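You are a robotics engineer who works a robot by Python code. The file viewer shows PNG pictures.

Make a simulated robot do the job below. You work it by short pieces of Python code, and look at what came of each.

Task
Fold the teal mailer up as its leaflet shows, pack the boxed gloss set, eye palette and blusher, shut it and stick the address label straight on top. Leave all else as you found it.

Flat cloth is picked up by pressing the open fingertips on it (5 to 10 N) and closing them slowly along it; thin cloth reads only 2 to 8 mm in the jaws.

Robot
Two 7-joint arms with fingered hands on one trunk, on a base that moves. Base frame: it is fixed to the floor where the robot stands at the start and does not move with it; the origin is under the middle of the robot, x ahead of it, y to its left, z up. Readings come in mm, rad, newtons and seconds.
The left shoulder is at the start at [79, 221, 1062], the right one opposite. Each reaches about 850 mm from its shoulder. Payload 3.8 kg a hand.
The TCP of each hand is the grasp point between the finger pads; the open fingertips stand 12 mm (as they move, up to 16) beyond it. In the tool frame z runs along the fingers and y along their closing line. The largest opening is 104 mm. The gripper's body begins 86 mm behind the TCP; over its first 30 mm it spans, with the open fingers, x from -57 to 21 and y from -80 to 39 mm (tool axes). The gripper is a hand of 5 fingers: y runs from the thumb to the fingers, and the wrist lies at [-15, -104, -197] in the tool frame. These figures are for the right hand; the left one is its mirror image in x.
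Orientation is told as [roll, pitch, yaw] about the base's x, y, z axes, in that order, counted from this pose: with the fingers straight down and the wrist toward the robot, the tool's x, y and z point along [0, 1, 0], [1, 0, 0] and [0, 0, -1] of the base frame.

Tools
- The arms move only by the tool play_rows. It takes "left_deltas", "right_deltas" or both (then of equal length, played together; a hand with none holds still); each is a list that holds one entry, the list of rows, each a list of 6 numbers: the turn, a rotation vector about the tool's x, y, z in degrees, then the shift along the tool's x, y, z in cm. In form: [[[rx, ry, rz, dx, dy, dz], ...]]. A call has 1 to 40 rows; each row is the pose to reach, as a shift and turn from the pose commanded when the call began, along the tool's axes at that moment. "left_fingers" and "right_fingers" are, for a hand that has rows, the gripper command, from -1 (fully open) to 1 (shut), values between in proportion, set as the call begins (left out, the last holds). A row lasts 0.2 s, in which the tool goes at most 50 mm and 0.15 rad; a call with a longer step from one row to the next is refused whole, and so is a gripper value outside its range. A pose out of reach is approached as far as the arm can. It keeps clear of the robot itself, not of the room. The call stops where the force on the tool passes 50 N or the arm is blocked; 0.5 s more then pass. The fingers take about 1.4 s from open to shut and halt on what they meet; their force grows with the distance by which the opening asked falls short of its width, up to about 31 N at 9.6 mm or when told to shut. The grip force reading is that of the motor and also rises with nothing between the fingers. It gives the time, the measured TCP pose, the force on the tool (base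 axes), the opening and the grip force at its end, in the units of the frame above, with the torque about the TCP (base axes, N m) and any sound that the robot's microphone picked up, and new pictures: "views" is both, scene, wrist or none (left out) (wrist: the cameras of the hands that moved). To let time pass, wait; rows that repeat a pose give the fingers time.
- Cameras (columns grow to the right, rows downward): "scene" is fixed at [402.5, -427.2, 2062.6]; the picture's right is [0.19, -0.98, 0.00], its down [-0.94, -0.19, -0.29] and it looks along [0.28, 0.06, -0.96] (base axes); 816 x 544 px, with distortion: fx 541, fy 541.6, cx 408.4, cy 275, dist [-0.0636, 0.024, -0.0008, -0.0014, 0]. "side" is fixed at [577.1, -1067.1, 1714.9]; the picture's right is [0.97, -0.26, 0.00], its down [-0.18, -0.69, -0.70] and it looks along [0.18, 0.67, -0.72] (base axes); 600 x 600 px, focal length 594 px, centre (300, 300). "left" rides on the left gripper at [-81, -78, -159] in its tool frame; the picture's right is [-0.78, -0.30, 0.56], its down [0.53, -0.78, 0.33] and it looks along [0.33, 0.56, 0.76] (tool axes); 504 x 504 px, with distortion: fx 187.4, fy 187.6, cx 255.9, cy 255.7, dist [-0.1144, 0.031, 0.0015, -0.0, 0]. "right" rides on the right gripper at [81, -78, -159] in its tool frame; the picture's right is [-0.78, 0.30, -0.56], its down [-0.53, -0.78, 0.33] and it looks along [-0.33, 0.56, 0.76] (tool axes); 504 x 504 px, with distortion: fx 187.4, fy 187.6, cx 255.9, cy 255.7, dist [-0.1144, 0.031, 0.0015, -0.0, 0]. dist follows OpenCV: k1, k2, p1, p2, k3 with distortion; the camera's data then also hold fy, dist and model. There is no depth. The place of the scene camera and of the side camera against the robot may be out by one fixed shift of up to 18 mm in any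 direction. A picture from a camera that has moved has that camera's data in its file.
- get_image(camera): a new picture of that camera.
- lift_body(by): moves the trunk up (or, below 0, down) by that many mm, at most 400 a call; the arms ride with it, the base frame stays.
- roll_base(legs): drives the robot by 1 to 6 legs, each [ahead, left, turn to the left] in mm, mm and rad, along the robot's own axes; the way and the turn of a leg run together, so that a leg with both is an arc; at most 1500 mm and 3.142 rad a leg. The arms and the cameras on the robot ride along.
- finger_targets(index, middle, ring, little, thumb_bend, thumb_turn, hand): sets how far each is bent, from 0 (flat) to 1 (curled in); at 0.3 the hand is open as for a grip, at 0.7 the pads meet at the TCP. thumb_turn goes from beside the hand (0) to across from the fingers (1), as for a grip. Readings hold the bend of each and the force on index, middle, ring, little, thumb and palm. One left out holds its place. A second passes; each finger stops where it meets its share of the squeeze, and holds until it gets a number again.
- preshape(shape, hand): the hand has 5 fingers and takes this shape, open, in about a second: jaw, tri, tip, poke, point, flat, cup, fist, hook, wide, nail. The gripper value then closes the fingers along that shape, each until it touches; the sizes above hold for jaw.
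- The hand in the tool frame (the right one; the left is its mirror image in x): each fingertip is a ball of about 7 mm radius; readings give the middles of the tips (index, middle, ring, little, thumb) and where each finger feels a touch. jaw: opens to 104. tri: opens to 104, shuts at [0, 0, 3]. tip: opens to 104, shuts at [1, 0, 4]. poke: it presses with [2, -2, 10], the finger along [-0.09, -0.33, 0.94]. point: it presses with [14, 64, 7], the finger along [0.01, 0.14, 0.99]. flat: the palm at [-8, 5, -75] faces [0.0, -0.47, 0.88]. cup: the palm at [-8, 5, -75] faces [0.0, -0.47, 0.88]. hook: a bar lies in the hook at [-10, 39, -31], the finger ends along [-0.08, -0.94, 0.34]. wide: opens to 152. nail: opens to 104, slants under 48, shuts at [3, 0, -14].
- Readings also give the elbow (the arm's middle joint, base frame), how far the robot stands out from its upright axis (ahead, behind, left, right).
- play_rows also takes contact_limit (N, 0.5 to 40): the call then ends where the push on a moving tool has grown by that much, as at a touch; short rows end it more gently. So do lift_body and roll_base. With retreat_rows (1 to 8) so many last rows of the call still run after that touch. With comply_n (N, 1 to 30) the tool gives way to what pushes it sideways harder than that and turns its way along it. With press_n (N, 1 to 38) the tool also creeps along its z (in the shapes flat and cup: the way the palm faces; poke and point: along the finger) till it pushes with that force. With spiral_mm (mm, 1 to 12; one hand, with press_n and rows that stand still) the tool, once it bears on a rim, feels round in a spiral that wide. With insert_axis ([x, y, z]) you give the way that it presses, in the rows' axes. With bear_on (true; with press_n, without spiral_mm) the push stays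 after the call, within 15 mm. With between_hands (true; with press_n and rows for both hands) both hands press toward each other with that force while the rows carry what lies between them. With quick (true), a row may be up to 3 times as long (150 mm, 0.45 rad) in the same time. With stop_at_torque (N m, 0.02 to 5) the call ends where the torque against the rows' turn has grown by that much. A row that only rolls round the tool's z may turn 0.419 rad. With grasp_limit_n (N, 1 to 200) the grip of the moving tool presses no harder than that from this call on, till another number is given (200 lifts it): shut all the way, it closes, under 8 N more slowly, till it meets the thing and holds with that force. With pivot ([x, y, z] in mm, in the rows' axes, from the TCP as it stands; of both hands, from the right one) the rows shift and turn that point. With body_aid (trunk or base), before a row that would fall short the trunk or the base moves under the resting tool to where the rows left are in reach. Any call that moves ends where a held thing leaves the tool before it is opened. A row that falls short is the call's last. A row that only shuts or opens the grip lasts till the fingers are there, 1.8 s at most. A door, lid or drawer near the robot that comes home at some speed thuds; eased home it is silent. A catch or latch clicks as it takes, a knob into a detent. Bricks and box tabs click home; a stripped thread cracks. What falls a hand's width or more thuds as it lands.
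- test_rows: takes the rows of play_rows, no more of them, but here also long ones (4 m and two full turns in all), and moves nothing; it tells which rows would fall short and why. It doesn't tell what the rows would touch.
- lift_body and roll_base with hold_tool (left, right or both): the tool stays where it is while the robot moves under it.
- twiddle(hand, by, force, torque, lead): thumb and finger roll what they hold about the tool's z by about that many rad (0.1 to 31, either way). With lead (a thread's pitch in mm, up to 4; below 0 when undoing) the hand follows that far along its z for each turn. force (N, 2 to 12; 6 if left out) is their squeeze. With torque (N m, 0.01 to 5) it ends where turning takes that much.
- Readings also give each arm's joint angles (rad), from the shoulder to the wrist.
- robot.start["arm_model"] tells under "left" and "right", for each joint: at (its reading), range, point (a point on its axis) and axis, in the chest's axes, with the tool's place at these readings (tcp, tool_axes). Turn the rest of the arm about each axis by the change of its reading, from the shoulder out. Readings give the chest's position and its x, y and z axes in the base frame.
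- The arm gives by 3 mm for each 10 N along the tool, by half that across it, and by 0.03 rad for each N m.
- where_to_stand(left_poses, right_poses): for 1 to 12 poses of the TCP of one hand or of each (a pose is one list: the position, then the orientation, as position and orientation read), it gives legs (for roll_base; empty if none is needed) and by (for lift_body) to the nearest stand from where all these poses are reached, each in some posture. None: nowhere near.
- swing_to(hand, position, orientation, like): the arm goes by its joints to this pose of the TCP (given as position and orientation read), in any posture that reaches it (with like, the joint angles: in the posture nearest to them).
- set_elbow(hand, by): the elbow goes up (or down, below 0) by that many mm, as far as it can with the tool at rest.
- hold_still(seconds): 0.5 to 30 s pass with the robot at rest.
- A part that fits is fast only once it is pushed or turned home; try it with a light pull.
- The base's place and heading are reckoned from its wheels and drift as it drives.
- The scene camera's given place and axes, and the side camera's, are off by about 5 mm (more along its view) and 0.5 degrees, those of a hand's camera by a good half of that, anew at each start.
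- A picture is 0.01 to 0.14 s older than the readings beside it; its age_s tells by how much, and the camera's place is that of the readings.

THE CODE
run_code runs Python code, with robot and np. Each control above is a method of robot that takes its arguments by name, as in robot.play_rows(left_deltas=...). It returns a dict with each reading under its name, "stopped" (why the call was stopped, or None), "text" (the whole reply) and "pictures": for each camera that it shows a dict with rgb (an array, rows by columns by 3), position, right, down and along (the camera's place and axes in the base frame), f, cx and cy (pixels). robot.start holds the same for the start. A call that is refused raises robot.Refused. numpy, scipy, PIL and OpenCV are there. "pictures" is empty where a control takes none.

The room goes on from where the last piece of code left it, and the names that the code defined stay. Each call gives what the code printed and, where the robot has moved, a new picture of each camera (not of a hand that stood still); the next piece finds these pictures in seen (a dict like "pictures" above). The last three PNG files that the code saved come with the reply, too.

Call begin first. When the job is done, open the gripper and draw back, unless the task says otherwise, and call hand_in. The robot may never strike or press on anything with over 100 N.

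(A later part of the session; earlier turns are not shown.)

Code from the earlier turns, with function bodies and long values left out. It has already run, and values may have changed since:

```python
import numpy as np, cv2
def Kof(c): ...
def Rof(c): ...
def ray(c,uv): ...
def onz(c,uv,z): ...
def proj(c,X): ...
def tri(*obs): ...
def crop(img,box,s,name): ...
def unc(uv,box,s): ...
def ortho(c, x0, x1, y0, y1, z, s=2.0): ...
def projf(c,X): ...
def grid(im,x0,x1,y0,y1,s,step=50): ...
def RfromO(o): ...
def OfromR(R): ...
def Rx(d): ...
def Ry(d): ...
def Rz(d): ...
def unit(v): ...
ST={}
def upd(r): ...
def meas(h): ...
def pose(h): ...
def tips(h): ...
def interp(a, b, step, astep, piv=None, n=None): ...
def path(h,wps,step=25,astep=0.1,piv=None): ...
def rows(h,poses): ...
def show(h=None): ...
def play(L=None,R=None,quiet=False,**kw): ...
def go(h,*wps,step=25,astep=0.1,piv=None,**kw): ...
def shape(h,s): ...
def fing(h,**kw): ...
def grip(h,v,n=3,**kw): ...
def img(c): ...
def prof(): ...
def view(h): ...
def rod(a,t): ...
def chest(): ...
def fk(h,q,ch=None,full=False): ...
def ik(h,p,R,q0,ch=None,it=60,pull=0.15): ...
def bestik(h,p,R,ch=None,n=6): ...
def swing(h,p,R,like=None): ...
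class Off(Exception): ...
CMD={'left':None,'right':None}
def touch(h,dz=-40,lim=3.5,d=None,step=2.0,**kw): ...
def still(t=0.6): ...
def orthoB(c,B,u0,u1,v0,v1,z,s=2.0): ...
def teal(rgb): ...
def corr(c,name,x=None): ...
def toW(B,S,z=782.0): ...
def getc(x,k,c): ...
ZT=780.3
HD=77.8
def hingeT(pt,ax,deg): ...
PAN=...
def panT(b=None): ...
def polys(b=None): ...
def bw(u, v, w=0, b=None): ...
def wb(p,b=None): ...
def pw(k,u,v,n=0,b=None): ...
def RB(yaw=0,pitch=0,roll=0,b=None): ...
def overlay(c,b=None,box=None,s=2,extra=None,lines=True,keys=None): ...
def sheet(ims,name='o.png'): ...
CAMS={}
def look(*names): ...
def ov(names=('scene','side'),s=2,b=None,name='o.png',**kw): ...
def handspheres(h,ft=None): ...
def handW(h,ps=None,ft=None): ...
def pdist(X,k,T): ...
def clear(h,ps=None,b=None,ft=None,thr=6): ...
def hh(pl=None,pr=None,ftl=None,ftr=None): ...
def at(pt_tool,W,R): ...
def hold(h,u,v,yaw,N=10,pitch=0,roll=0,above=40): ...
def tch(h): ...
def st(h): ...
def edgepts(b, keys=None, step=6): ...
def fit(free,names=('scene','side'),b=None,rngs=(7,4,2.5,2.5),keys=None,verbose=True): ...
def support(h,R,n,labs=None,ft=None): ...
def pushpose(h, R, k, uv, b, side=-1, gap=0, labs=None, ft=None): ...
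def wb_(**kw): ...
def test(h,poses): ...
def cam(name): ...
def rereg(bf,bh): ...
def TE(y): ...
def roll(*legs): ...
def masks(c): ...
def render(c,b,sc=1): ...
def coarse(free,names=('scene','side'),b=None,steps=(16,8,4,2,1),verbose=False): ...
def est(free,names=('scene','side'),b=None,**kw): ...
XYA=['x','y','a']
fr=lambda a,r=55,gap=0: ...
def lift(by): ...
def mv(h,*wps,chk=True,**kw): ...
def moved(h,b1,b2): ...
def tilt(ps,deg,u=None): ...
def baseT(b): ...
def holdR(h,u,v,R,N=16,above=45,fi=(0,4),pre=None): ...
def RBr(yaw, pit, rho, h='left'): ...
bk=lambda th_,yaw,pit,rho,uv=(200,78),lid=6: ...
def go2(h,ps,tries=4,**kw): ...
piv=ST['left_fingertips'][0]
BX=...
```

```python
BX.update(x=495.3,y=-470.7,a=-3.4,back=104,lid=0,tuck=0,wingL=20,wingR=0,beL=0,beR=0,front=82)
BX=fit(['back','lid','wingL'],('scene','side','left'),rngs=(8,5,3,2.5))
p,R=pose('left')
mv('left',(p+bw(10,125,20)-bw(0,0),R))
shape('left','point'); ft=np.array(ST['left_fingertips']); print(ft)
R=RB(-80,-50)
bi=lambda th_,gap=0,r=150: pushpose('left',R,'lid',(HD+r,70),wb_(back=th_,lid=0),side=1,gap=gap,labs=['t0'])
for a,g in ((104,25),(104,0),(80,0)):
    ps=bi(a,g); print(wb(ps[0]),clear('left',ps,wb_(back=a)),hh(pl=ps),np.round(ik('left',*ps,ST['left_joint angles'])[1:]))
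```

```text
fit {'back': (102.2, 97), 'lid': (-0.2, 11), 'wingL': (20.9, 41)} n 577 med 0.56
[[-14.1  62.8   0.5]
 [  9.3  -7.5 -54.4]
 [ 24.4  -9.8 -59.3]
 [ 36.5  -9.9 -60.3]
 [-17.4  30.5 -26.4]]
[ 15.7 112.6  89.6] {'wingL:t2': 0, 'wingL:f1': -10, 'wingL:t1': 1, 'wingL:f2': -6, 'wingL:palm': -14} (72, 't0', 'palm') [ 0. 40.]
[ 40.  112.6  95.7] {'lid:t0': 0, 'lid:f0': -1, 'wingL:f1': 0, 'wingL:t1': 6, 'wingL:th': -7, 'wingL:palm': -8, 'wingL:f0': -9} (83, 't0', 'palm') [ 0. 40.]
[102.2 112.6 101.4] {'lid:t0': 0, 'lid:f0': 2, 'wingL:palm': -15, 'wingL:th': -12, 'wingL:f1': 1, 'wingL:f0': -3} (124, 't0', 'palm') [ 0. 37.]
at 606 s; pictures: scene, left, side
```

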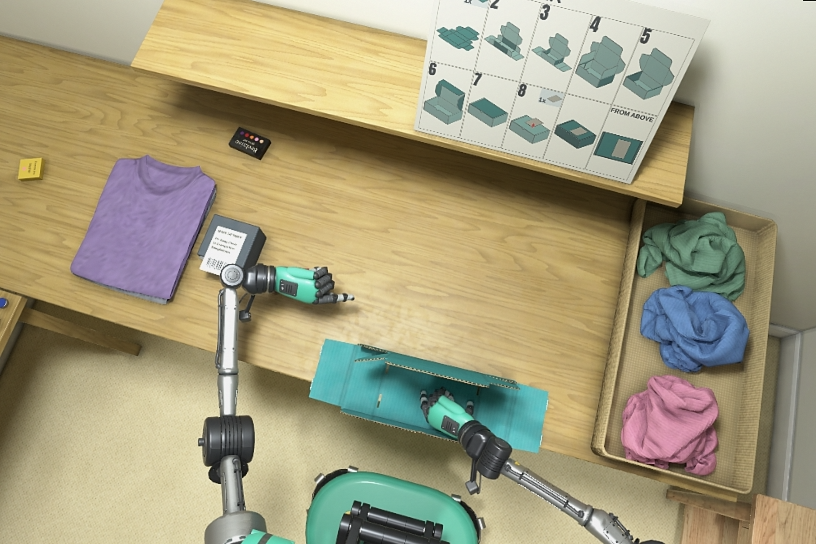

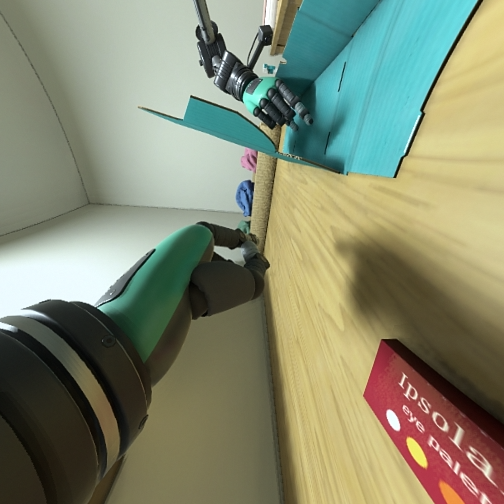

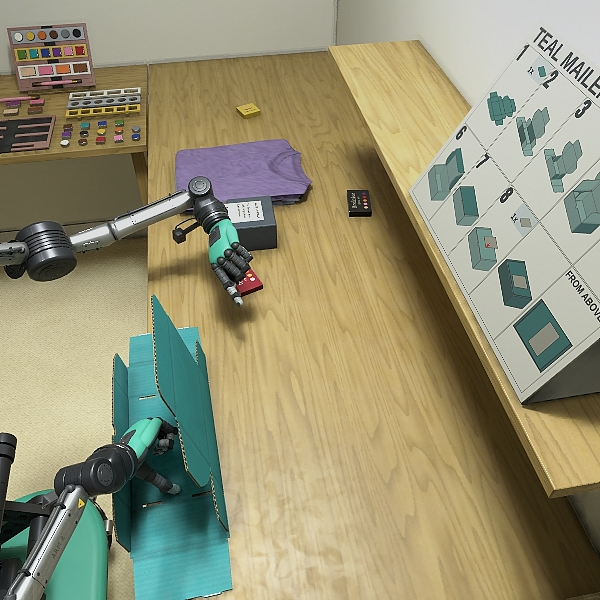

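```python
R=RB(-38,-40)
bi=lambda th_,gap=0,r=100: pushpose('left',R,'lid',(HD+r,75),wb_(back=th_,lid=0),side=1,gap=gap,labs=['t0'])
for a,g in ((102,15),(102,0),(80,0)):
    ps=bi(a,g); print(wb(ps[0]),clear('left',ps,wb_(back=a)),hh(pl=ps),np.round(ik('left',*ps,ST['left_joint angles'])[1:]))
p0=bi(102,15); pre=(p0[0]+bw(-20,110,25)-bw(0,0),R)
cur=pose('left'); mid=(pre[0]+bw(30,70,20)-bw(0,0),R)
for ps in path('left',[mid,pre,p0],40,0.2): 
    c=clear('left',ps,thr=8)
    if c: print(c)
mv('left',mid,pre,p0)
for a in (86,78):
    go('left',bi(a),step=5); st('left'); go('left',p0,step=5)
    look('scene','side'); BX=fit(['back','lid'],b=coarse(['back'],b=BX),rngs=(5,3,2.5))
    if BX['back']<93.5: break
```

```text
[  4.4 115.9  52.9] {'wingL:palm': 2} (79, 't0', 'palm') [ 0. 15.]
[ 19.1 115.9  56. ] {'lid:t0': 0, 'lid:f0': 4, 'wingL:f3': -5, 'wingL:palm': -13, 'wingL:f2': 2} (86, 't0', 'palm') [ 0. 17.]
[ 57.2 115.9  60. ] {'lid:t0': 0, 'wingL:f3': 3, 'wingL:palm': 3} (107, 't4', 'palm') [ 0. 24.]
{'wingL:t0': 7}
{'wingL:f3': 7, 'wingL:palm': 1}
L tips [[75.3, 73.8, 104.5], [41.2, 96.8, 104.2]] F [-0.6 -0.3 -0.4] ff [0.3, 0.1, 0.0, 0.0, 0.1, 0.0] touch {0: array([ 84.2,  71.9, 105.5])}
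fit {'back': (86.2, 46), 'lid': (2.8, 57)} n 568 med 0.54
at 619 s; pictures: scene, left, side
```

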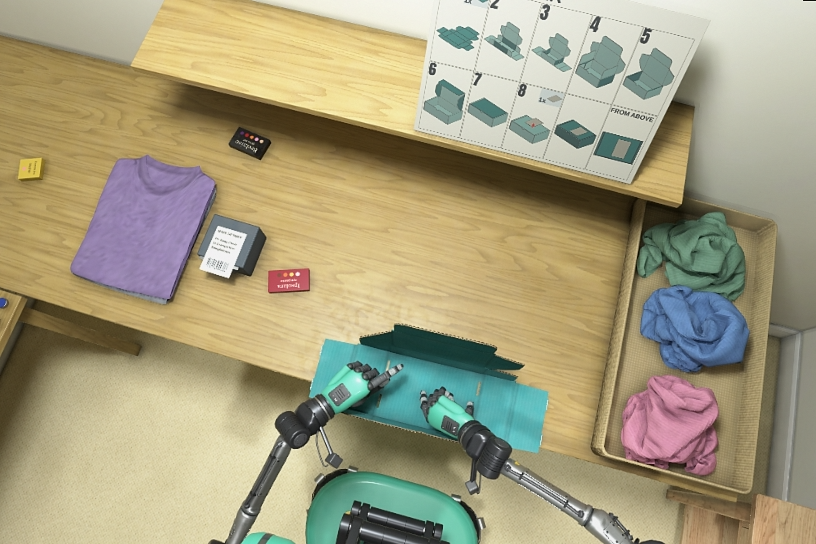

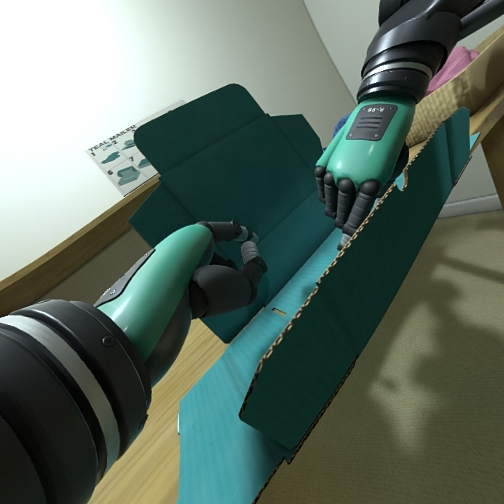

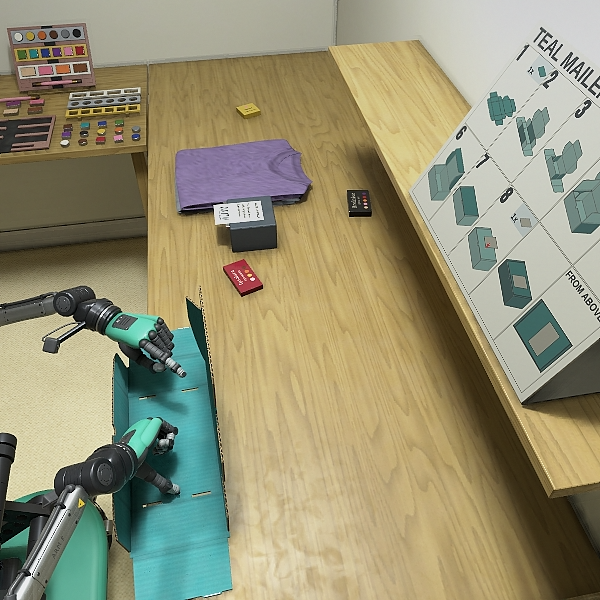

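```python
src=r'''
PLY={k:np.array(v[3],float) for k,v in PAN.items()}
def pdist(X,k,T):
    Xl=(X-T[k][:3,3])@T[k][:3,:3]; A=PLY[k]; B=np.roll(A,-1,0); E=B-A; D=Xl[:,None,:2]-A[None]
    t=np.clip((D*E).sum(2)/(E*E).sum(1),0,1); d=np.linalg.norm(D-t[...,None]*E,axis=2).min(1)
    cr=E[:,0]*D[...,1]-E[:,1]*D[...,0]; ins=(cr>=0).all(1)|(cr<=0).all(1)
    return np.hypot(np.where(ins,0,d),Xl[:,2])-1.2
OBS={'red':([699,-84,ZT+8],[32,54,9]),'disp':([735,55,ZT+38],[85,62,38]),'basket':([760,-1100,ZT+60],[400,215,60]),'shelf':([1100,-300,1140],[185,620,25])}
def obsd(X):
    out={}
    for k,(c,hs) in OBS.items():
        Y=(X-c)@Rz(-4.9); out[k]=np.linalg.norm(np.maximum(np.abs(Y)-hs,0),axis=1)
    dx=TE(X[:,1])-X[:,0]; dz=X[:,2]-ZT
    out['table']=np.where(dx<0,dz,np.hypot(dx,np.maximum(dz,0)))
    return out
def dists(X,r,T):
    o={k:pdist(X,k,T)-r for k in PAN}; o.update({k:v-r for k,v in obsd(X).items()}); return o
def clear(h,ps=None,b=None,ft=None,thr=6):
    X,r,lab=handW(h,ps,ft); out={}
    for k,d in dists(X,r,panT(b)).items():
        for l in set(lab[d<thr]): out[k+':'+str(l)]=int(round(d[lab==l].min()))
    return out
def shoulder(h): return fk(h,ST[h+'_joint angles'],None,True)[2][1]
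def plan(h,steps,cands,fi=0,other=True,cap=14,wrot=0.12,ign=()):
    # steps: list of (b,panel,uv,side,gap); cands: list of (yaw,pitch,roll)
    o,lab=handspheres(h); oh='left' if h=='right' else 'right'; Y,ry,_=handW(oh); sh=shoulder(h)
    Rs=[RB(*c) for c in cands]; C=np.zeros((len(steps),len(cands))); PS=[]
    tipm=lab=='t%d'%fi; fm=lab==('f%d'%fi if fi<4 else 'th')
    for i,(b,k,uv,side,gap) in enumerate(steps):
        T=panT(b); n=-side*T[k][:3,2]; tgt=T[k][:3,:3]@np.array([*uv,side*(1.2+gap)])+T[k][:3,3]
        ps=[(tgt-n*7.5-R@o[tipm,:3][0],R) for R in Rs]; PS.append(ps)
        X=np.vstack([p+o[:,:3]@R.T for p,R in ps]); r=np.tile(o[:,3],len(ps)); D=dists(X,r,T)
        bonus=np.tile(np.where(tipm,99,np.where(fm,8,0)),len(ps)); D[k]=D[k]+bonus
        d=np.min([v for kk,v in D.items() if kk not in ign],0).reshape(len(ps),-1).min(1)
        if other: d=np.minimum(d,(np.linalg.norm(X[:,None]-Y[None],axis=2)-ry-r[:,None]).min(1).reshape(len(ps),-1).min(1)-15)
        wd=np.array([np.linalg.norm(p+R@[15 if h=='left' else -15,-104,-197]-sh) for p,R in ps])
        C[i]=np.maximum(cap-d,0)**2*0.1+np.maximum(250-wd,0)+np.maximum(wd-580,0)
    A=np.array([[np.degrees(np.arccos(np.clip((np.trace(a.T@b_)-1)/2,-1,1))) for b_ in Rs] for a in Rs]); A=wrot*A+0.004*A*A
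    J=C[0].copy(); bp=[]
    for i in range(1,len(steps)):
        M=J[:,None]+A; bp.append(M.argmin(0)); J=M.min(0)+C[i]
    j=int(J.argmin()); seq=[j]
    for b_ in bp[::-1]: j=int(b_[j]); seq.append(j)
    seq=seq[::-1]; out=[]; q=ST[h+'_joint angles']
    for i,j in enumerate(seq):
        ps=PS[i][j]; out.append(ps); q,e,mg=ik(h,*ps,q,it=30); b,k=steps[i][:2]
        c={kk:v for kk,v in clear(h,ps,b).items() if kk not in(k+':t%d'%fi,)}
        print(round(b.get(k,0)),cands[j],c,'hh',hh(**{'pl' if h=='left' else 'pr':ps})[0],'ik',round(e),round(mg))
    return out
def chkpath(h,wps,b=None,thr=5):
    bad={}
    for ps in path(h,wps,15,0.1):
        for k,v in clear(h,ps,b,thr=thr).items(): bad[k]=min(v,bad.get(k,99))
        d=hh(**{'pl' if h=='left' else 'pr':ps})[0]
        if d<12: bad['hh']=min(d,bad.get('hh',99))
    return bad
def sh_(ps,du=0,dv=0,dw=0): return (ps[0]+Rz(BX['a'])@np.array([du,dv,dw],float),ps[1])
'''
open('lib10.py','w').write(src); exec(src)
look('scene','side'); 
print('basket',tri((CAMS['scene'],(593,440)),(CAMS['scene'],(593,440.01)))[0] if 0 else onz(CAMS['scene'],(594,440),900),onz(CAMS['scene'],(635,205),900))
print('disp',tri((CAMS['scene'],(260,227)),(CAMS['side'],(276,225)))[0],tri((CAMS['scene'],(244,268)),(CAMS['side'],(230,229)))[0],tri((CAMS['scene'],(200,269)),(CAMS['side'],(214,204)))[0])
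import itertools
cands=[(y,p,0) for y in range(-110,-10,10) for p in (-55,-45,-35,-25,-15)]
BX.update(back=88,lid=2)
steps=[(wb_(beL=a),'beL',(115,113.5+52),-1,g) for a,g in ((0,10),(0,0),(25,0),(50,0),(75,0),(100,0),(125,0))]
PB=plan('left',steps,cands)
steps=[(wb_(beL=92,front=88,feL=a),'feL',(-115,113.5+52),-1,g) for a,g in ((0,10),(0,0),(25,0),(50,0),(75,0),(100,0),(125,0))]
PF=plan('left',steps,cands)
```

```text
basket [ 454.9 -828.2  900. ] [1011.2 -875.5  900. ]
disp [803.8   6.2 851.4] [694.9  14.7 854.8] [673.3 118.  856.3]
0 (-90, -15, 0) {} hh 170 ik 0 26
0 (-90, -15, 0) {'beL:f0': 0} hh 165 ik 0 29
25 (-90, -25, 0) {'beL:f0': 2} hh 153 ik 0 29
50 (-90, -35, 0) {'beL:f0': 5} hh 137 ik 0 28
75 (-90, -35, 0) {} hh 116 ik 0 30
100 (-90, -35, 0) {} hh 94 ik 0 32
125 (-90, -35, 0) {'beL:f0': 6} hh 75 ik 0 34
0 (-60, -35, 0) {} hh 155 ik 0 22
0 (-60, -35, 0) {'feL:f0': 3} hh 152 ik 0 23
25 (-60, -35, 0) {'feL:f0': 5} hh 144 ik 0 26
50 (-60, -35, 0) {} hh 130 ik 0 28
75 (-60, -35, 0) {} hh 111 ik 0 29
100 (-60, -35, 0) {'feL:f0': 6} hh 89 ik 0 28
125 (-60, -35, 0) {'feL:f0': 3} hh 67 ik 0 25
at 622 s; pictures: none, as the robot has not moved
```

```python
OBS['basket']=([715,-1066,ZT+60],[300,215,60]); OBS['disp']=([742,66,ZT+38],[75,62,38])
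def run(h,PS,step=5,show_=True):
    piv=ST[h+'_fingertips'][0]
    for ps in PS:
        r=go2(h,ps,step=step,astep=0.05,piv=piv)
        if show_:
            f=ST[h+'_finger forces']; t=tch(h)
            print(' ',np.round(wb(tips(h)[0])),'F',np.round(Rz(-BX['a'])@np.array(ST[h+'_wrist_force']),1),{i:(f[i],t[i].tolist() if i in t else None) for i in range(6) if f[i]>0.25})
        if r['stopped']: raise Off('run')
cur=pose('left'); a=sh_(PB[0],-60,60,40)
wps=[sh_(cur,-5,110,20),a,sh_(PB[0],5,45,10),PB[0]]
print(chkpath('left',wps))
mv('left',*wps)
run('left',PB[1:])
st('right')
go2('left',sh_(PB[4],0,25,0),step=6)
look('scene','side','left'); BX=fit(['back','lid','beL'],('scene','side'),b=wb_(beL=90),rngs=(5,3,2.5))
sheet([overlay(CAMS['scene'],s=2.2),overlay(CAMS['side'],s=1.7)])
```

```text
{}
  [ 88. 167.  37.] F [0.2 0.  0.5] {}
  [ 64. 164.  37.] F [1.4 0.5 0.1] {0: (1.4, [59.7, 158.1, 35.5])}
  [ 51. 158.  41.] F [8.9 5.5 0.3] {0: (10.1, [46.7, 149.8, 39.4])}
  [ 40. 142.  47.] F [12.9 11.7  7.8] {0: (17.4, [36.0, 134.5, 45.9])}
  [ 24. 117.  45.] F [10.2  6.1  6.6] {0: (11.4, [19.4, 111.4, 43.5]), 4: (0.9, [18.2, 175.5, 30.3])}
  [ 28. 106.  42.] F [ 2.9 16.9 10.3] {0: (19.4, [23.4, 98.8, 40.3]), 4: (3.4, [20.9, 159.7, 32.0])}
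R tips [[-1.1, 3.4, 8.3], [-1.7, -101.7, 9.2]] F [-3.4 -8.7 18.6] ff [15.6, 0.0, 0.0, 2.3, 4.5, 0.3] touch {0: array([0.5, 9.1, 1.7]), 3: array([ 14.3, -27.8,  77.5]), 4: array([  -0.3, -108.9,    1.5])}
fit {'back': (92.5, 6), 'lid': (-7.9, 4), 'beL': (90.0, 0)} n 64 med 0.72
at 645 s; pictures: scene, left, side, o.png
```

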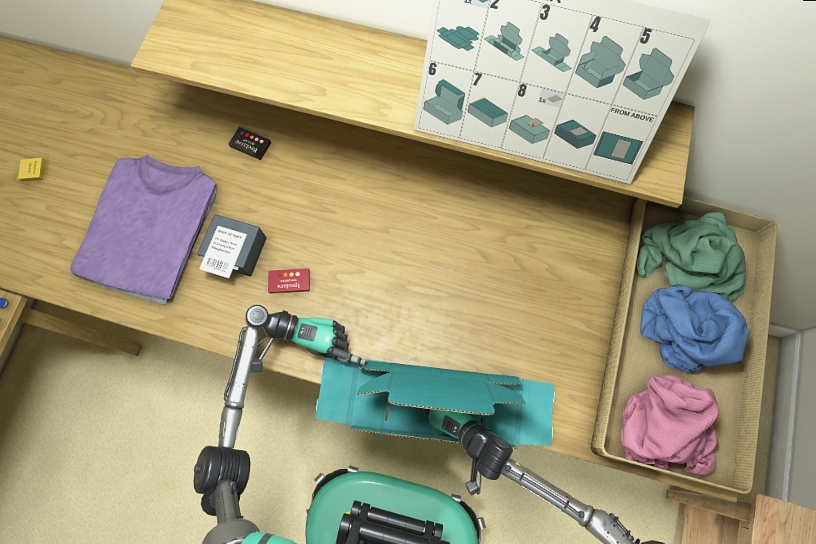

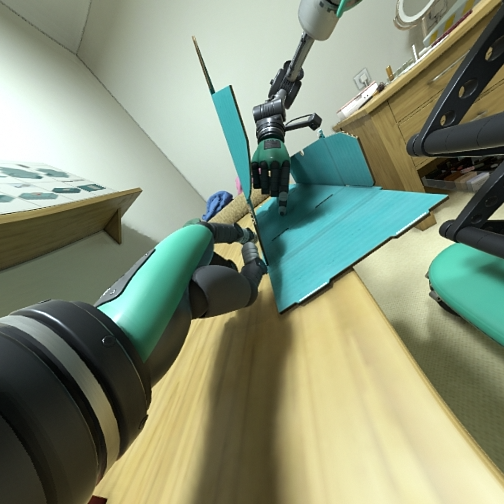

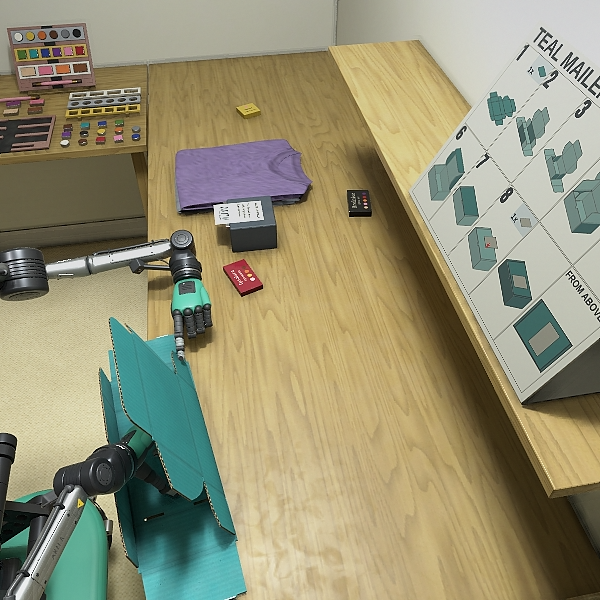

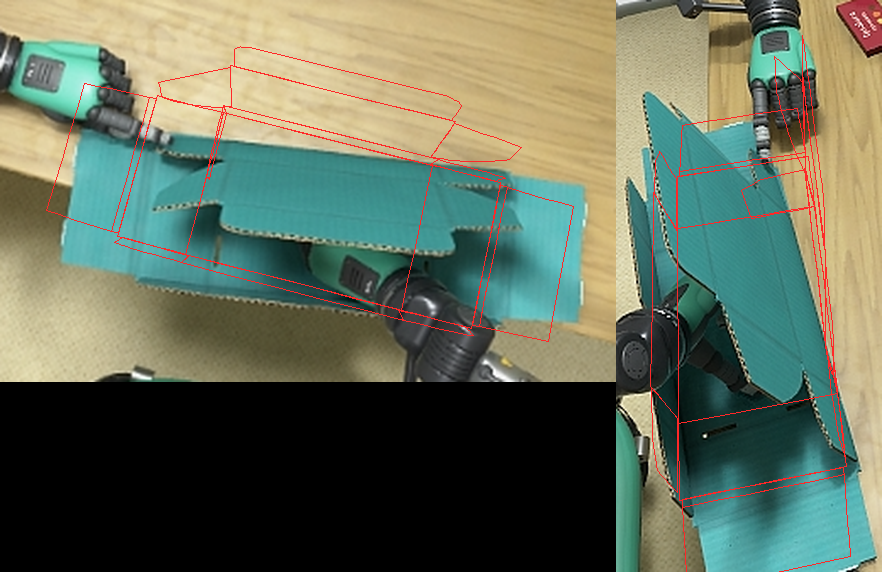

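```python
cur=pose('left'); go('left',sh_(cur,45,60,25),step=8); st('left'); st('right')
look('scene','side','left')
b=coarse(XYA,b=wb_(x=485,y=-478,a=6,back=112,lid=0,beL=0,front=85)); b=coarse(['back','lid'],b=b,steps=(4,2,1))
b=fit(XYA+['back','lid','front','beL'],b=b,rngs=(6,4,2.5,2.5))
sheet([overlay(CAMS['scene'],b,s=2.2),overlay(CAMS['side'],b,s=1.7)])
```

```text
L tips [[73.9, 220.8, 61.0], [71.3, 262.4, 62.7]] F [ 0.6 -0.2  0. ] ff [0.0, 0.1, 0.0, 0.0, 0.0, 0.1] touch {0: array([ 69.7, 218.4,  58.6])}
R tips [[-0.6, 8.6, 8.7], [-0.3, -99.1, 9.1]] F [-1.8 -2.1 19.3] ff [13.1, 0.0, 0.0, 0.0, 5.7, 0.0] touch {0: array([-0.2, 13.8,  1.8]), 4: array([  -0.8, -106.5,    1.5])}
fit {'x': 482.0, 'y': -488.2, 'a': 4.2, 'back': (97.7, 103), 'lid': (3.3, 47), 'front': (84.8, 48), 'beL': (-0.1, 19)} n 588 med 0.18
at 651 s; pictures: scene, left, side, o.png
```

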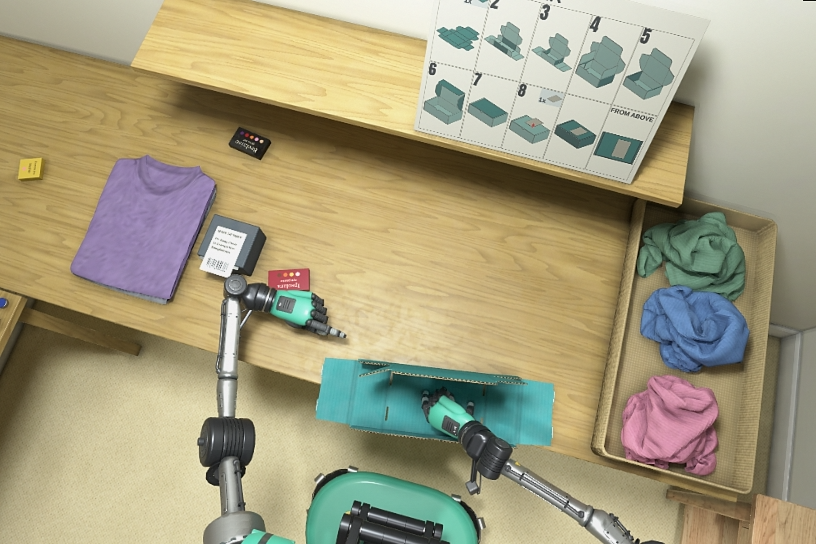

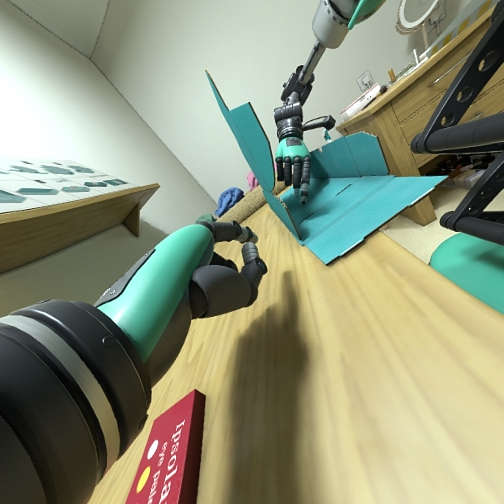

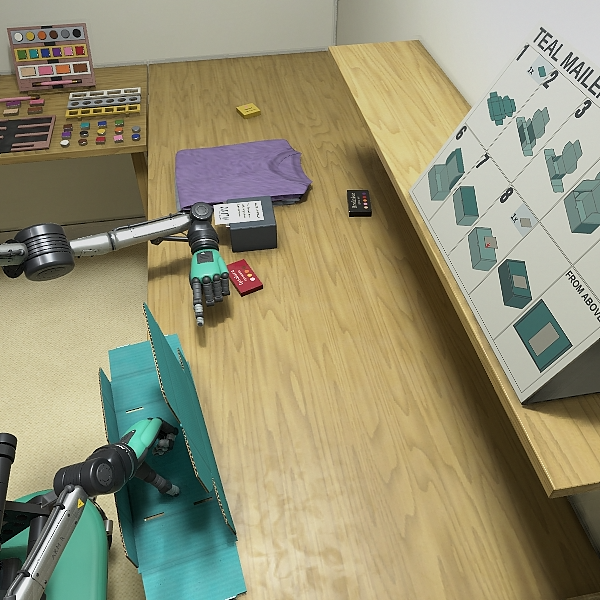

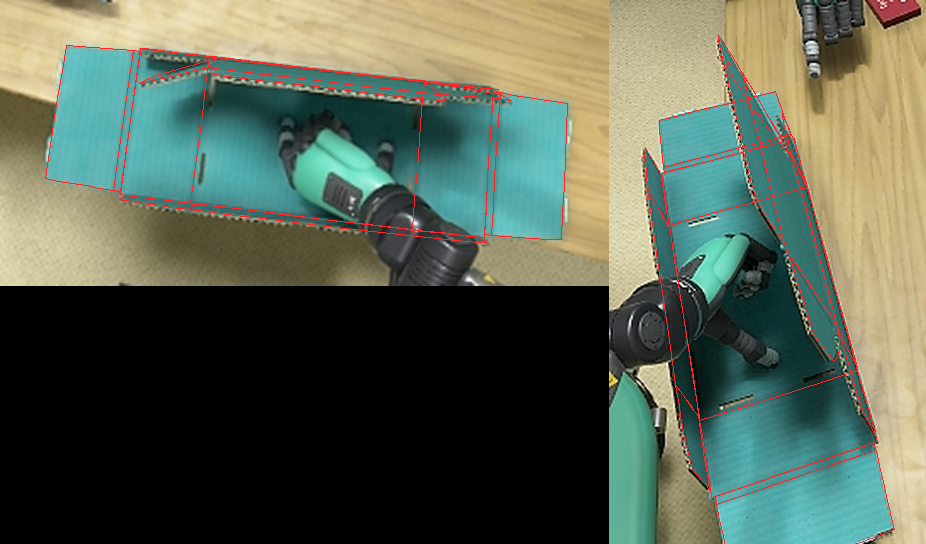

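```python
BX=b; st('right')
p,R=meas('right'); t=tips('right')[[0,4]]; c=t.mean(0); ax=unit(t[0]-t[1]); ax[2]=0
def rotabout(ps,c,ax,deg):
    T=hingeT(c,ax,deg); return (T[:3,:3]@ps[0]+T[:3,3],T[:3,:3]@ps[1])
for d in (30,35,40,45):
    ps=rotabout((p,R),c,ax,d); print(d,np.degrees(OfromR(ps[1])).round(),{k:v for k,v in clear('right',ps,wb_(back=88,lid=2),thr=10).items() if k[:4] not in('base','tabl')},np.round(ik('right',*ps,ST['right_joint angles'])[1:]))
```

```text
R tips [[15.1, 25.1, 8.7], [1.1, -81.6, 9.1]] F [-2.  -1.9 19.3] ff [13.1, 0.0, 0.0, 0.0, 5.7, 0.0] touch {0: array([16.2, 30.2,  1.8]), 4: array([ -0.3, -89. ,   1.5])}
30 [-5. -1. 87.] {} [ 0. 40.]
35 [ 0. -1. 87.] {} [ 0. 45.]
40 [ 5. -1. 87.] {'back:f3': 8, 'back:palm': 8, 'lid:f3': 3, 'lid:wrist': 9, 'lid:palm': 4, 'wingR:wrist': 1} [ 0. 49.]
45 [10. -1. 86.] {'back:f3': 0, 'back:palm': 0, 'lid:f3': -4, 'lid:wrist': -4, 'lid:palm': -2, 'tuck:wrist': 5, 'wingR:wrist': -16} [ 0. 48.]
at 651 s; pictures: none, as the robot has not moved
```

```python
def down(h): return list(map(float,pose(h)[1].T@[0,0,-1]))
CMD['right']=None
ps=[rotabout((p,R),c,ax,d) for d in np.arange(2.5,43.1,2.5)]; ps+=ps[-1:]*4
r=play(R=ps,press_n=16,bear_on=True,insert_axis=down('right')); st('right'); show('right')
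look(); BX=fit(XYA+['back','lid','front'],b=coarse(XYA+['back'],b=wb_(back=89),steps=(4,2,1)),rngs=(5,3,2.5))
cands=[(y,p,0) for y in range(-110,-10,10) for p in (-45,-35,-25,-15,-5,5)]
steps=[(wb_(beL=a),'beL',(92,113.5+62),-1,g) for a,g in ((0,10),(0,0),(8,0),(16,0),(30,0),(45,0),(60,0),(80,0),(100,0),(112,0),(125,0))]
PB=plan('left',steps,cands,cap=8)
```

```text
R tips [[17.8, 22.4, 7.0], [2.2, -81.8, 9.4]] F [ 4.5 -0.9 16.3] ff [9.9, 0.1, 0.1, 0.0, 6.3, 0.3] touch {0: array([20.6, 26.5,  1.8]), 4: array([  5.1, -87.1,   2.3])}
R p [ 495.1 -513.5  792.6] o [ 7.5 -0.9 86.1] F [ 4.6 -0.6 16.3] open 87.8 ff [9.9, 0.1, 0.1, 0.0, 6.3, 0.3] q [ 88  40 -92  92 112 -56 -47]
fit {'x': 481.6, 'y': -487.8, 'a': 4.2, 'back': (87.7, 3), 'lid': (-0.9, 9), 'front': (84.8, 68)} n 399 med 0.28
0 (-90, -25, 0) {} hh 158 ik 0 33
0 (-90, -25, 0) {'beL:f0': 0} hh 153 ik 0 35
8 (-90, -25, 0) {'beL:f0': 0, 'outL:t0': 6} hh 151 ik 0 36
16 (-90, -25, 0) {'beL:f0': 1, 'outL:t0': 6} hh 147 ik 0 37
30 (-90, -25, 0) {'beL:f0': 3} hh 139 ik 0 38
45 (-90, -25, 0) {'beL:f0': 4} hh 129 ik 0 40
60 (-90, -25, 0) {'beL:f0': 5} hh 116 ik 0 42
80 (-90, -25, 0) {'beL:f0': 6} hh 96 ik 0 44
100 (-90, -25, 0) {'beL:f0': 6} hh 75 ik 0 46
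112 (-90, -25, 0) {'beL:f0': 5} hh 62 ik 0 46
125 (-90, -25, 0) {'beL:f0': 5} hh 49 ik 0 47
at 659 s; pictures: scene, right, side
```

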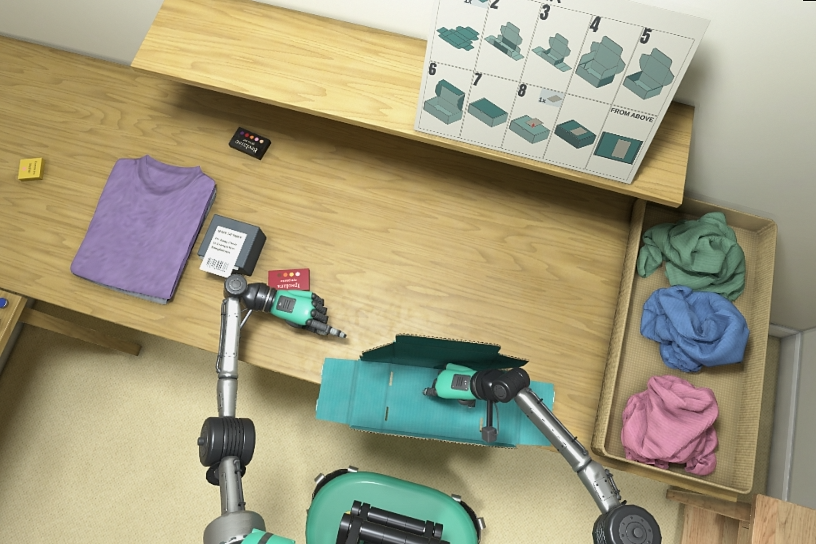

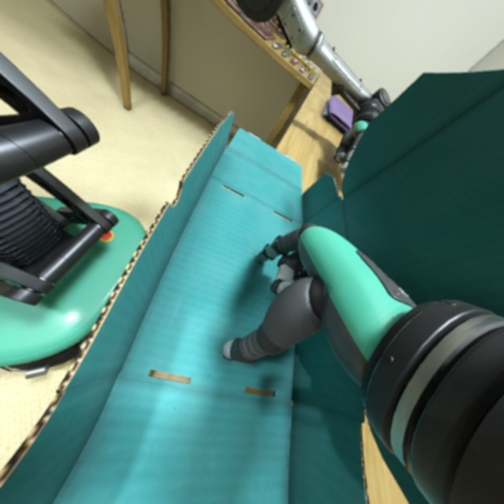

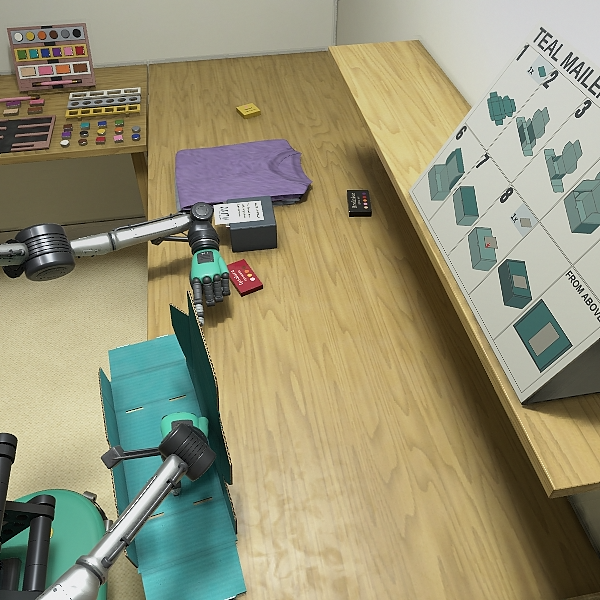

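```python
def run(h,PS,step=4,fmax=3.0,sub=9,verbose=1):
    piv=np.array(ST[h+'_fingertips'][0])
    for tgt in PS:
        for ps in interp(pose(h),tgt,sub,0.12,piv):
            r=go2(h,ps,step=step,astep=0.05,piv=piv)
            f=ST[h+'_finger forces']; bad=max(f)>fmax or np.linalg.norm(ST[h+'_wrist_force'])>fmax+3.5 or r['stopped']
            if bad: break
        t=tch(h)
        if verbose or bad: print(' ',np.round(wb(tips(h)[0])),{i:(f[i],np.round(t[i]).astype(int).tolist() if i in t else None) for i in range(6) if f[i]>0.25},('F',np.round(Rz(-BX['a'])@np.array(ST[h+'_wrist_force']),1)) if bad else '')
        if bad: print('HALT'); return False
    return True
wps=[sh_(PB[0],3,30,25),PB[0]]
print(chkpath('left',wps)); mv('left',wps[0]); mv('left',wps[1],step=8)
ok=run('left',PB[1:7])
look('scene','side','left'); crop(CAMS['left']['rgb'],(170,130,400,340),3,'o.png')
```

```text
{}
  [ 89. 176.  15.] {} 
  [ 81. 176.  15.] {0: (0.3, [76, 174, 12])} 
  [ 71. 175.  13.] {0: (0.6, [64, 175, 15])} 
  [ 55. 171.  14.] {0: (1.1, [50, 164, 12])} 
  [ 41. 164.  14.] {0: (1.1, [35, 156, 12])} 
  [ 30. 153.  16.] {0: (0.7, [24, 145, 14])}
at 681 s; pictures: scene, left, side, o.png
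```

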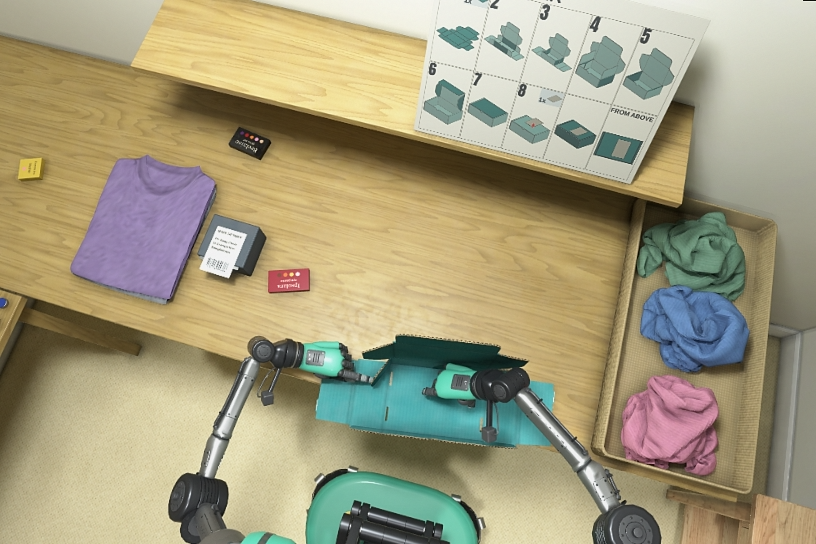

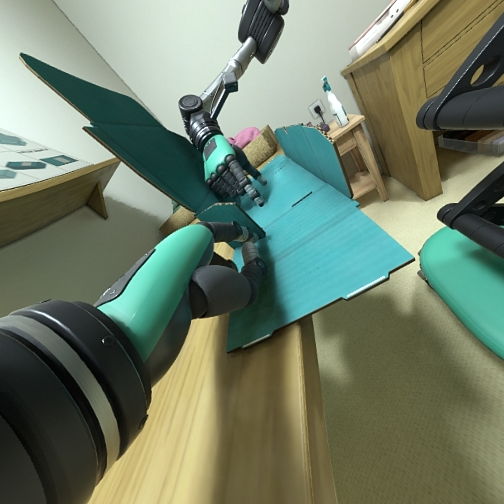

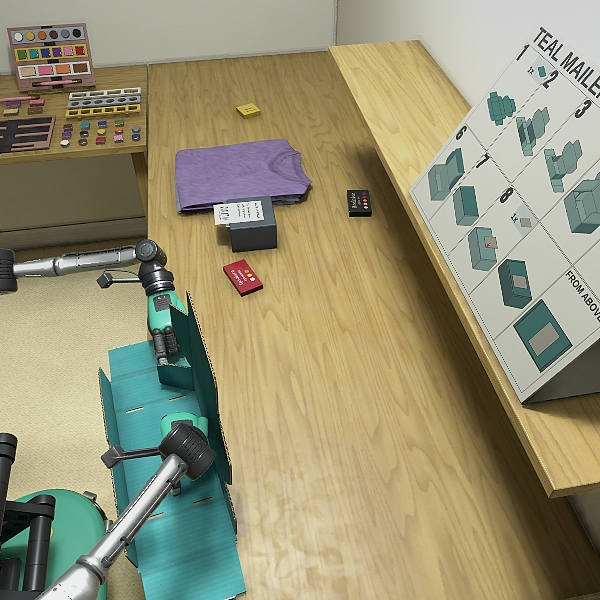

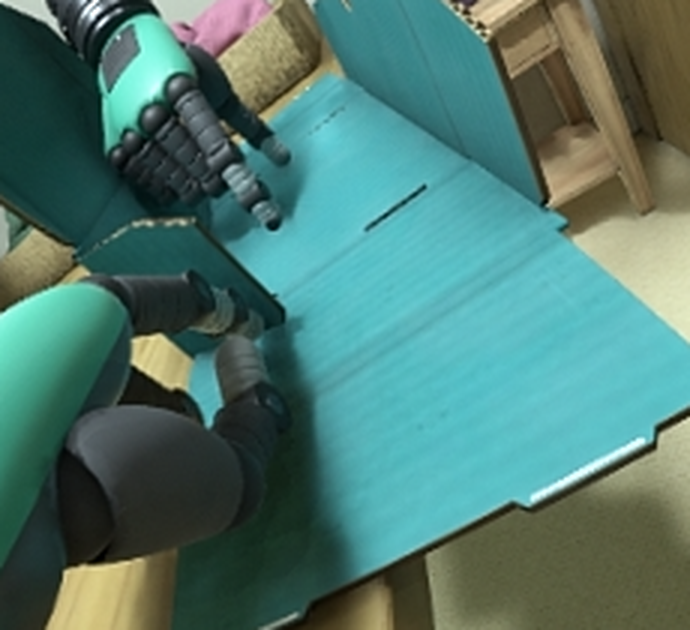

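```python
ok=run('left',PB[7:])
if ok:
    go('left',PB[8],PB[7],sh_(PB[7],0,25,5),step=5,piv=ST['left_fingertips'][0])
    mv('left',sh_(PB[7],-25,70,45))
look('scene','side','left','right')
b=wb_(beL=90); K=['back','beL']
def zoom(n,pt,half,s,b=None,keys=None,lines=True,extra=None):
    u=projf(CAMS[n],pt)[0].astype(int); return overlay(CAMS[n],b,box=(u[0]-half,u[1]-half,u[0]+half,u[1]+half),s=s,keys=keys,lines=lines,extra=extra)
sheet([zoom('scene',bw(40,113,40),35,6,b,K),zoom('side',bw(40,113,40),45,4.6,b,K),zoom('right',bw(40,113,40),60,3.5,b,K)])
```

```text
[ 18. 134.  15.] {0: (0.7, [13, 127, 13])} 
  [ 16. 112.  16.] {0: (0.8, [20, 104, 14])} 
  [18. 99. 17.] {0: (0.8, [22, 91, 15])} 
  [23. 85. 19.] {0: (0.7, [26, 77, 15])}
at 702 s; pictures: scene, left, side, o.png
```

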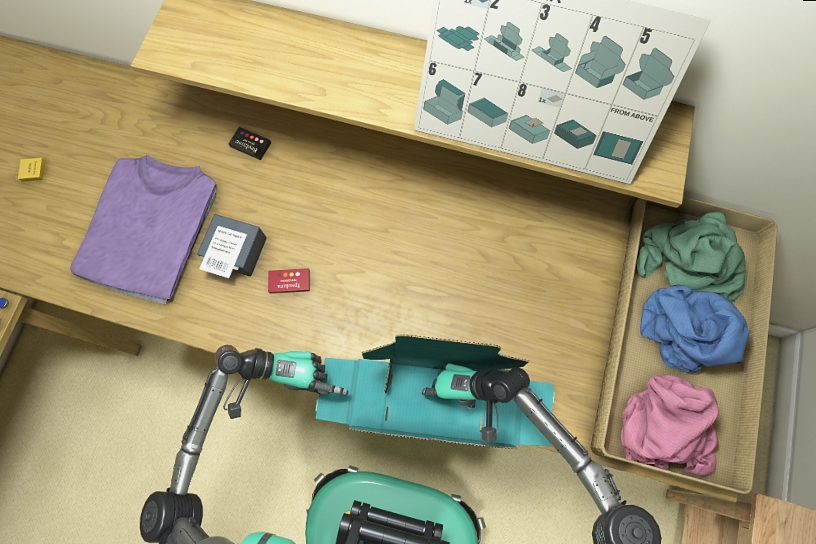

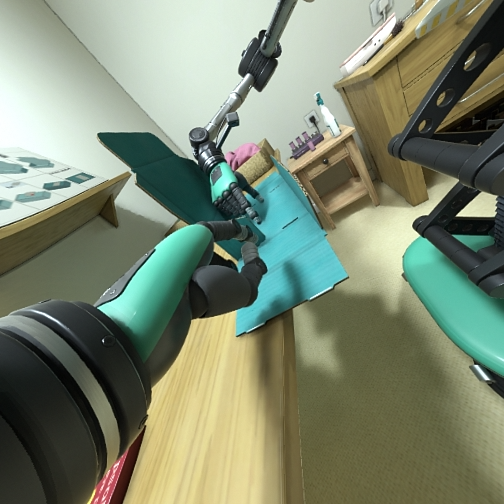

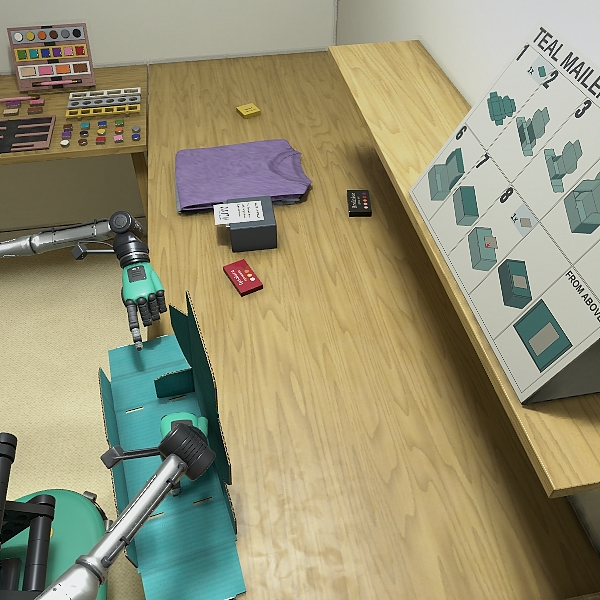

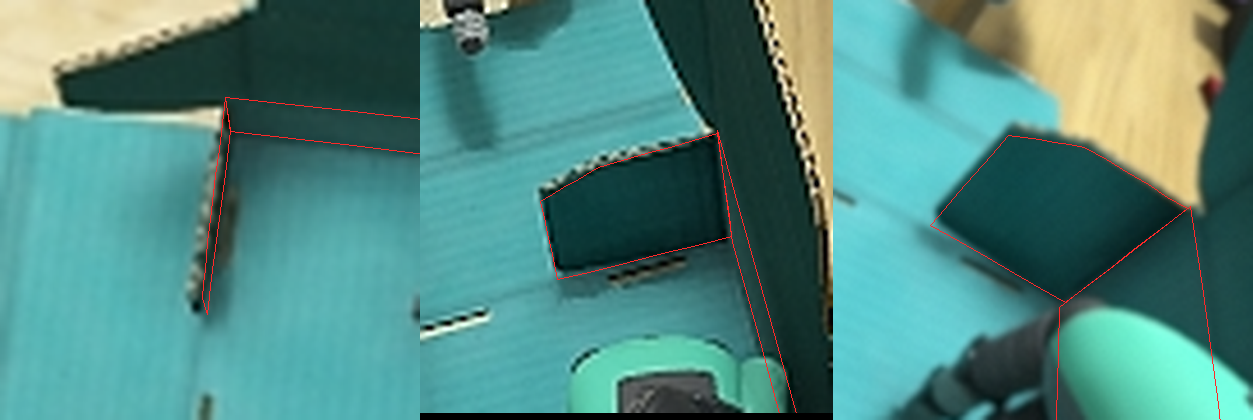

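```python
R=RB(-90,-25)
pe=lambda k,a,R,u,g=0: pushpose('left',R,k,(u,113.5+60),wb_(**{k:a}),labs=['t0'],gap=g)
mv('left',sh_(PB[7],0,25,5))
ok=run('left',[pe('beL',a,R,92) for a in (100,120,132)],sub=25,verbose=0)
go('left',pe('beL',110,R,92),PB[7],sh_(PB[7],0,25,5),step=5,piv=ST['left_fingertips'][0])
mv('left',sh_(PB[7],-25,90,45))
BX['beL']=93
cands=[(y,p,0) for y in range(-110,-10,10) for p in (-45,-35,-25,-15,-5,5)]
steps=[(wb_(feL=a),'feL',(-92,113.5+60),-1,g) for a,g in ((0,10),(0,0),(15,0),(30,0),(50,0),(75,0),(100,0),(116,0),(132,0))]
PF=plan('left',steps,cands,cap=8)
wps=[sh_(PF[0],-10,70,40),sh_(PF[0],-8,10,5),PF[0]]
print(chkpath('left',wps)); print(test('left',wps))
```

```text
0 (-70, -25, 0) {} hh 174 ik 0 13
0 (-70, -25, 0) {'feL:f0': 1} hh 169 ik 0 15
15 (-70, -25, 0) {'feL:f0': 2} hh 160 ik 0 17
30 (-70, -25, 0) {'feL:f0': 3} hh 150 ik 0 19
50 (-70, -25, 0) {'feL:f0': 5} hh 132 ik 0 21
75 (-70, -25, 0) {'feL:f0': 5} hh 107 ik 0 22
100 (-70, -25, 0) {'feL:f0': 5} hh 81 ik 0 22
116 (-70, -25, 0) {'feL:f0': 4} hh 67 ik 0 21
132 (-70, -25, 0) {'feL:f0': 3} hh 58 ik 0 19
{}
every row is in reach
left fingertips at the last pose, as now bent (base frame): [[370.0, -322.0, 793.0], [355.0, -233.0, 816.0], [368.0, -223.0, 820.0], [378.0, -216.0, 823.0], [350.0, -287.0, 803.0]]
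at 721 s; pictures: scene, left, side
```

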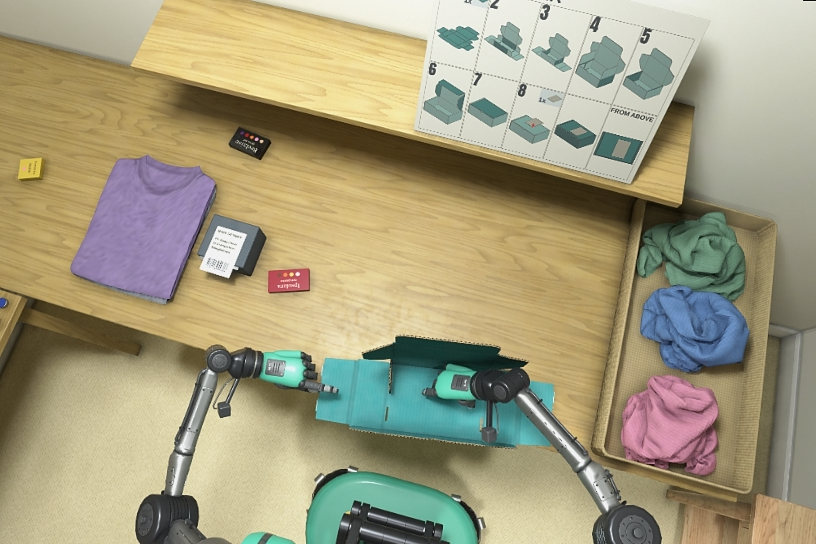

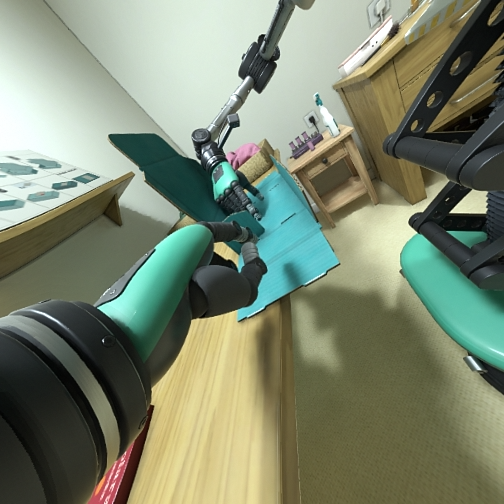

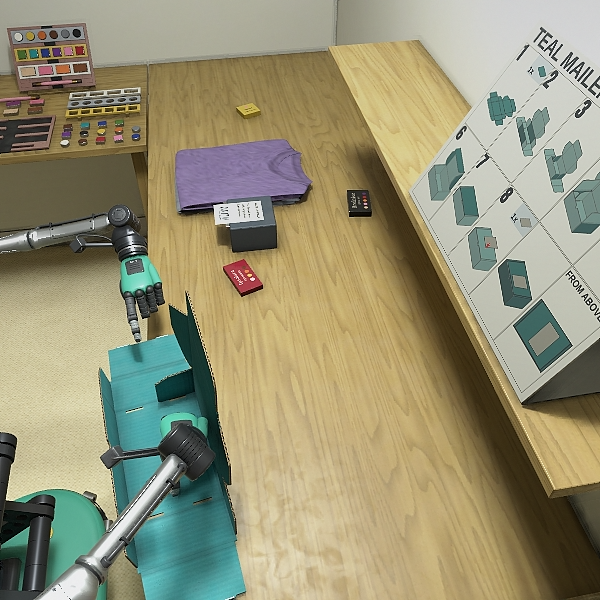

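```python
mv('left',wps[0],wps[1]); mv('left',wps[2],step=8)
R=RB(-70,-25); PF[-1]=pe('feL',128,R,-92)
ok=run('left',PF[1:],sub=12)
if ok:
    go('left',PF[6],PF[5],sh_(PF[5],0,25,5),step=5,piv=ST['left_fingertips'][0])
    mv('left',sh_(PF[5],-10,80,45))
look('scene','side','left','right')
b=wb_(beL=98,feL=92); K=['back','beL','feL','front']
sheet([zoom('scene',bw(0,113,40),45,4.6,b,K),zoom('side',bw(0,113,40),60,3.5,b,K),zoom('right',bw(0,113,40),75,2.8,b,K)])
```

```text
[-88. 174.  13.] {} 
  [-73. 173.  16.] {0: (0.7, [-66, 169, 14])} 
  [-60. 170.  15.] {0: (1.0, [-53, 163, 13])} 
  [-41. 156.  18.] {0: (1.0, [-33, 150, 18])} 
  [-24. 135.  19.] {0: (0.8, [-18, 129, 18])} 
  [-18. 112.  19.] {0: (0.8, [-19, 104, 18])} 
  [-24.  92.  19.] {0: (0.7, [-25, 84, 17])} 
  [-29.  86.  19.] {0: (0.9, [-32, 78, 16])}
at 757 s; pictures: scene, left, side, o.png
```

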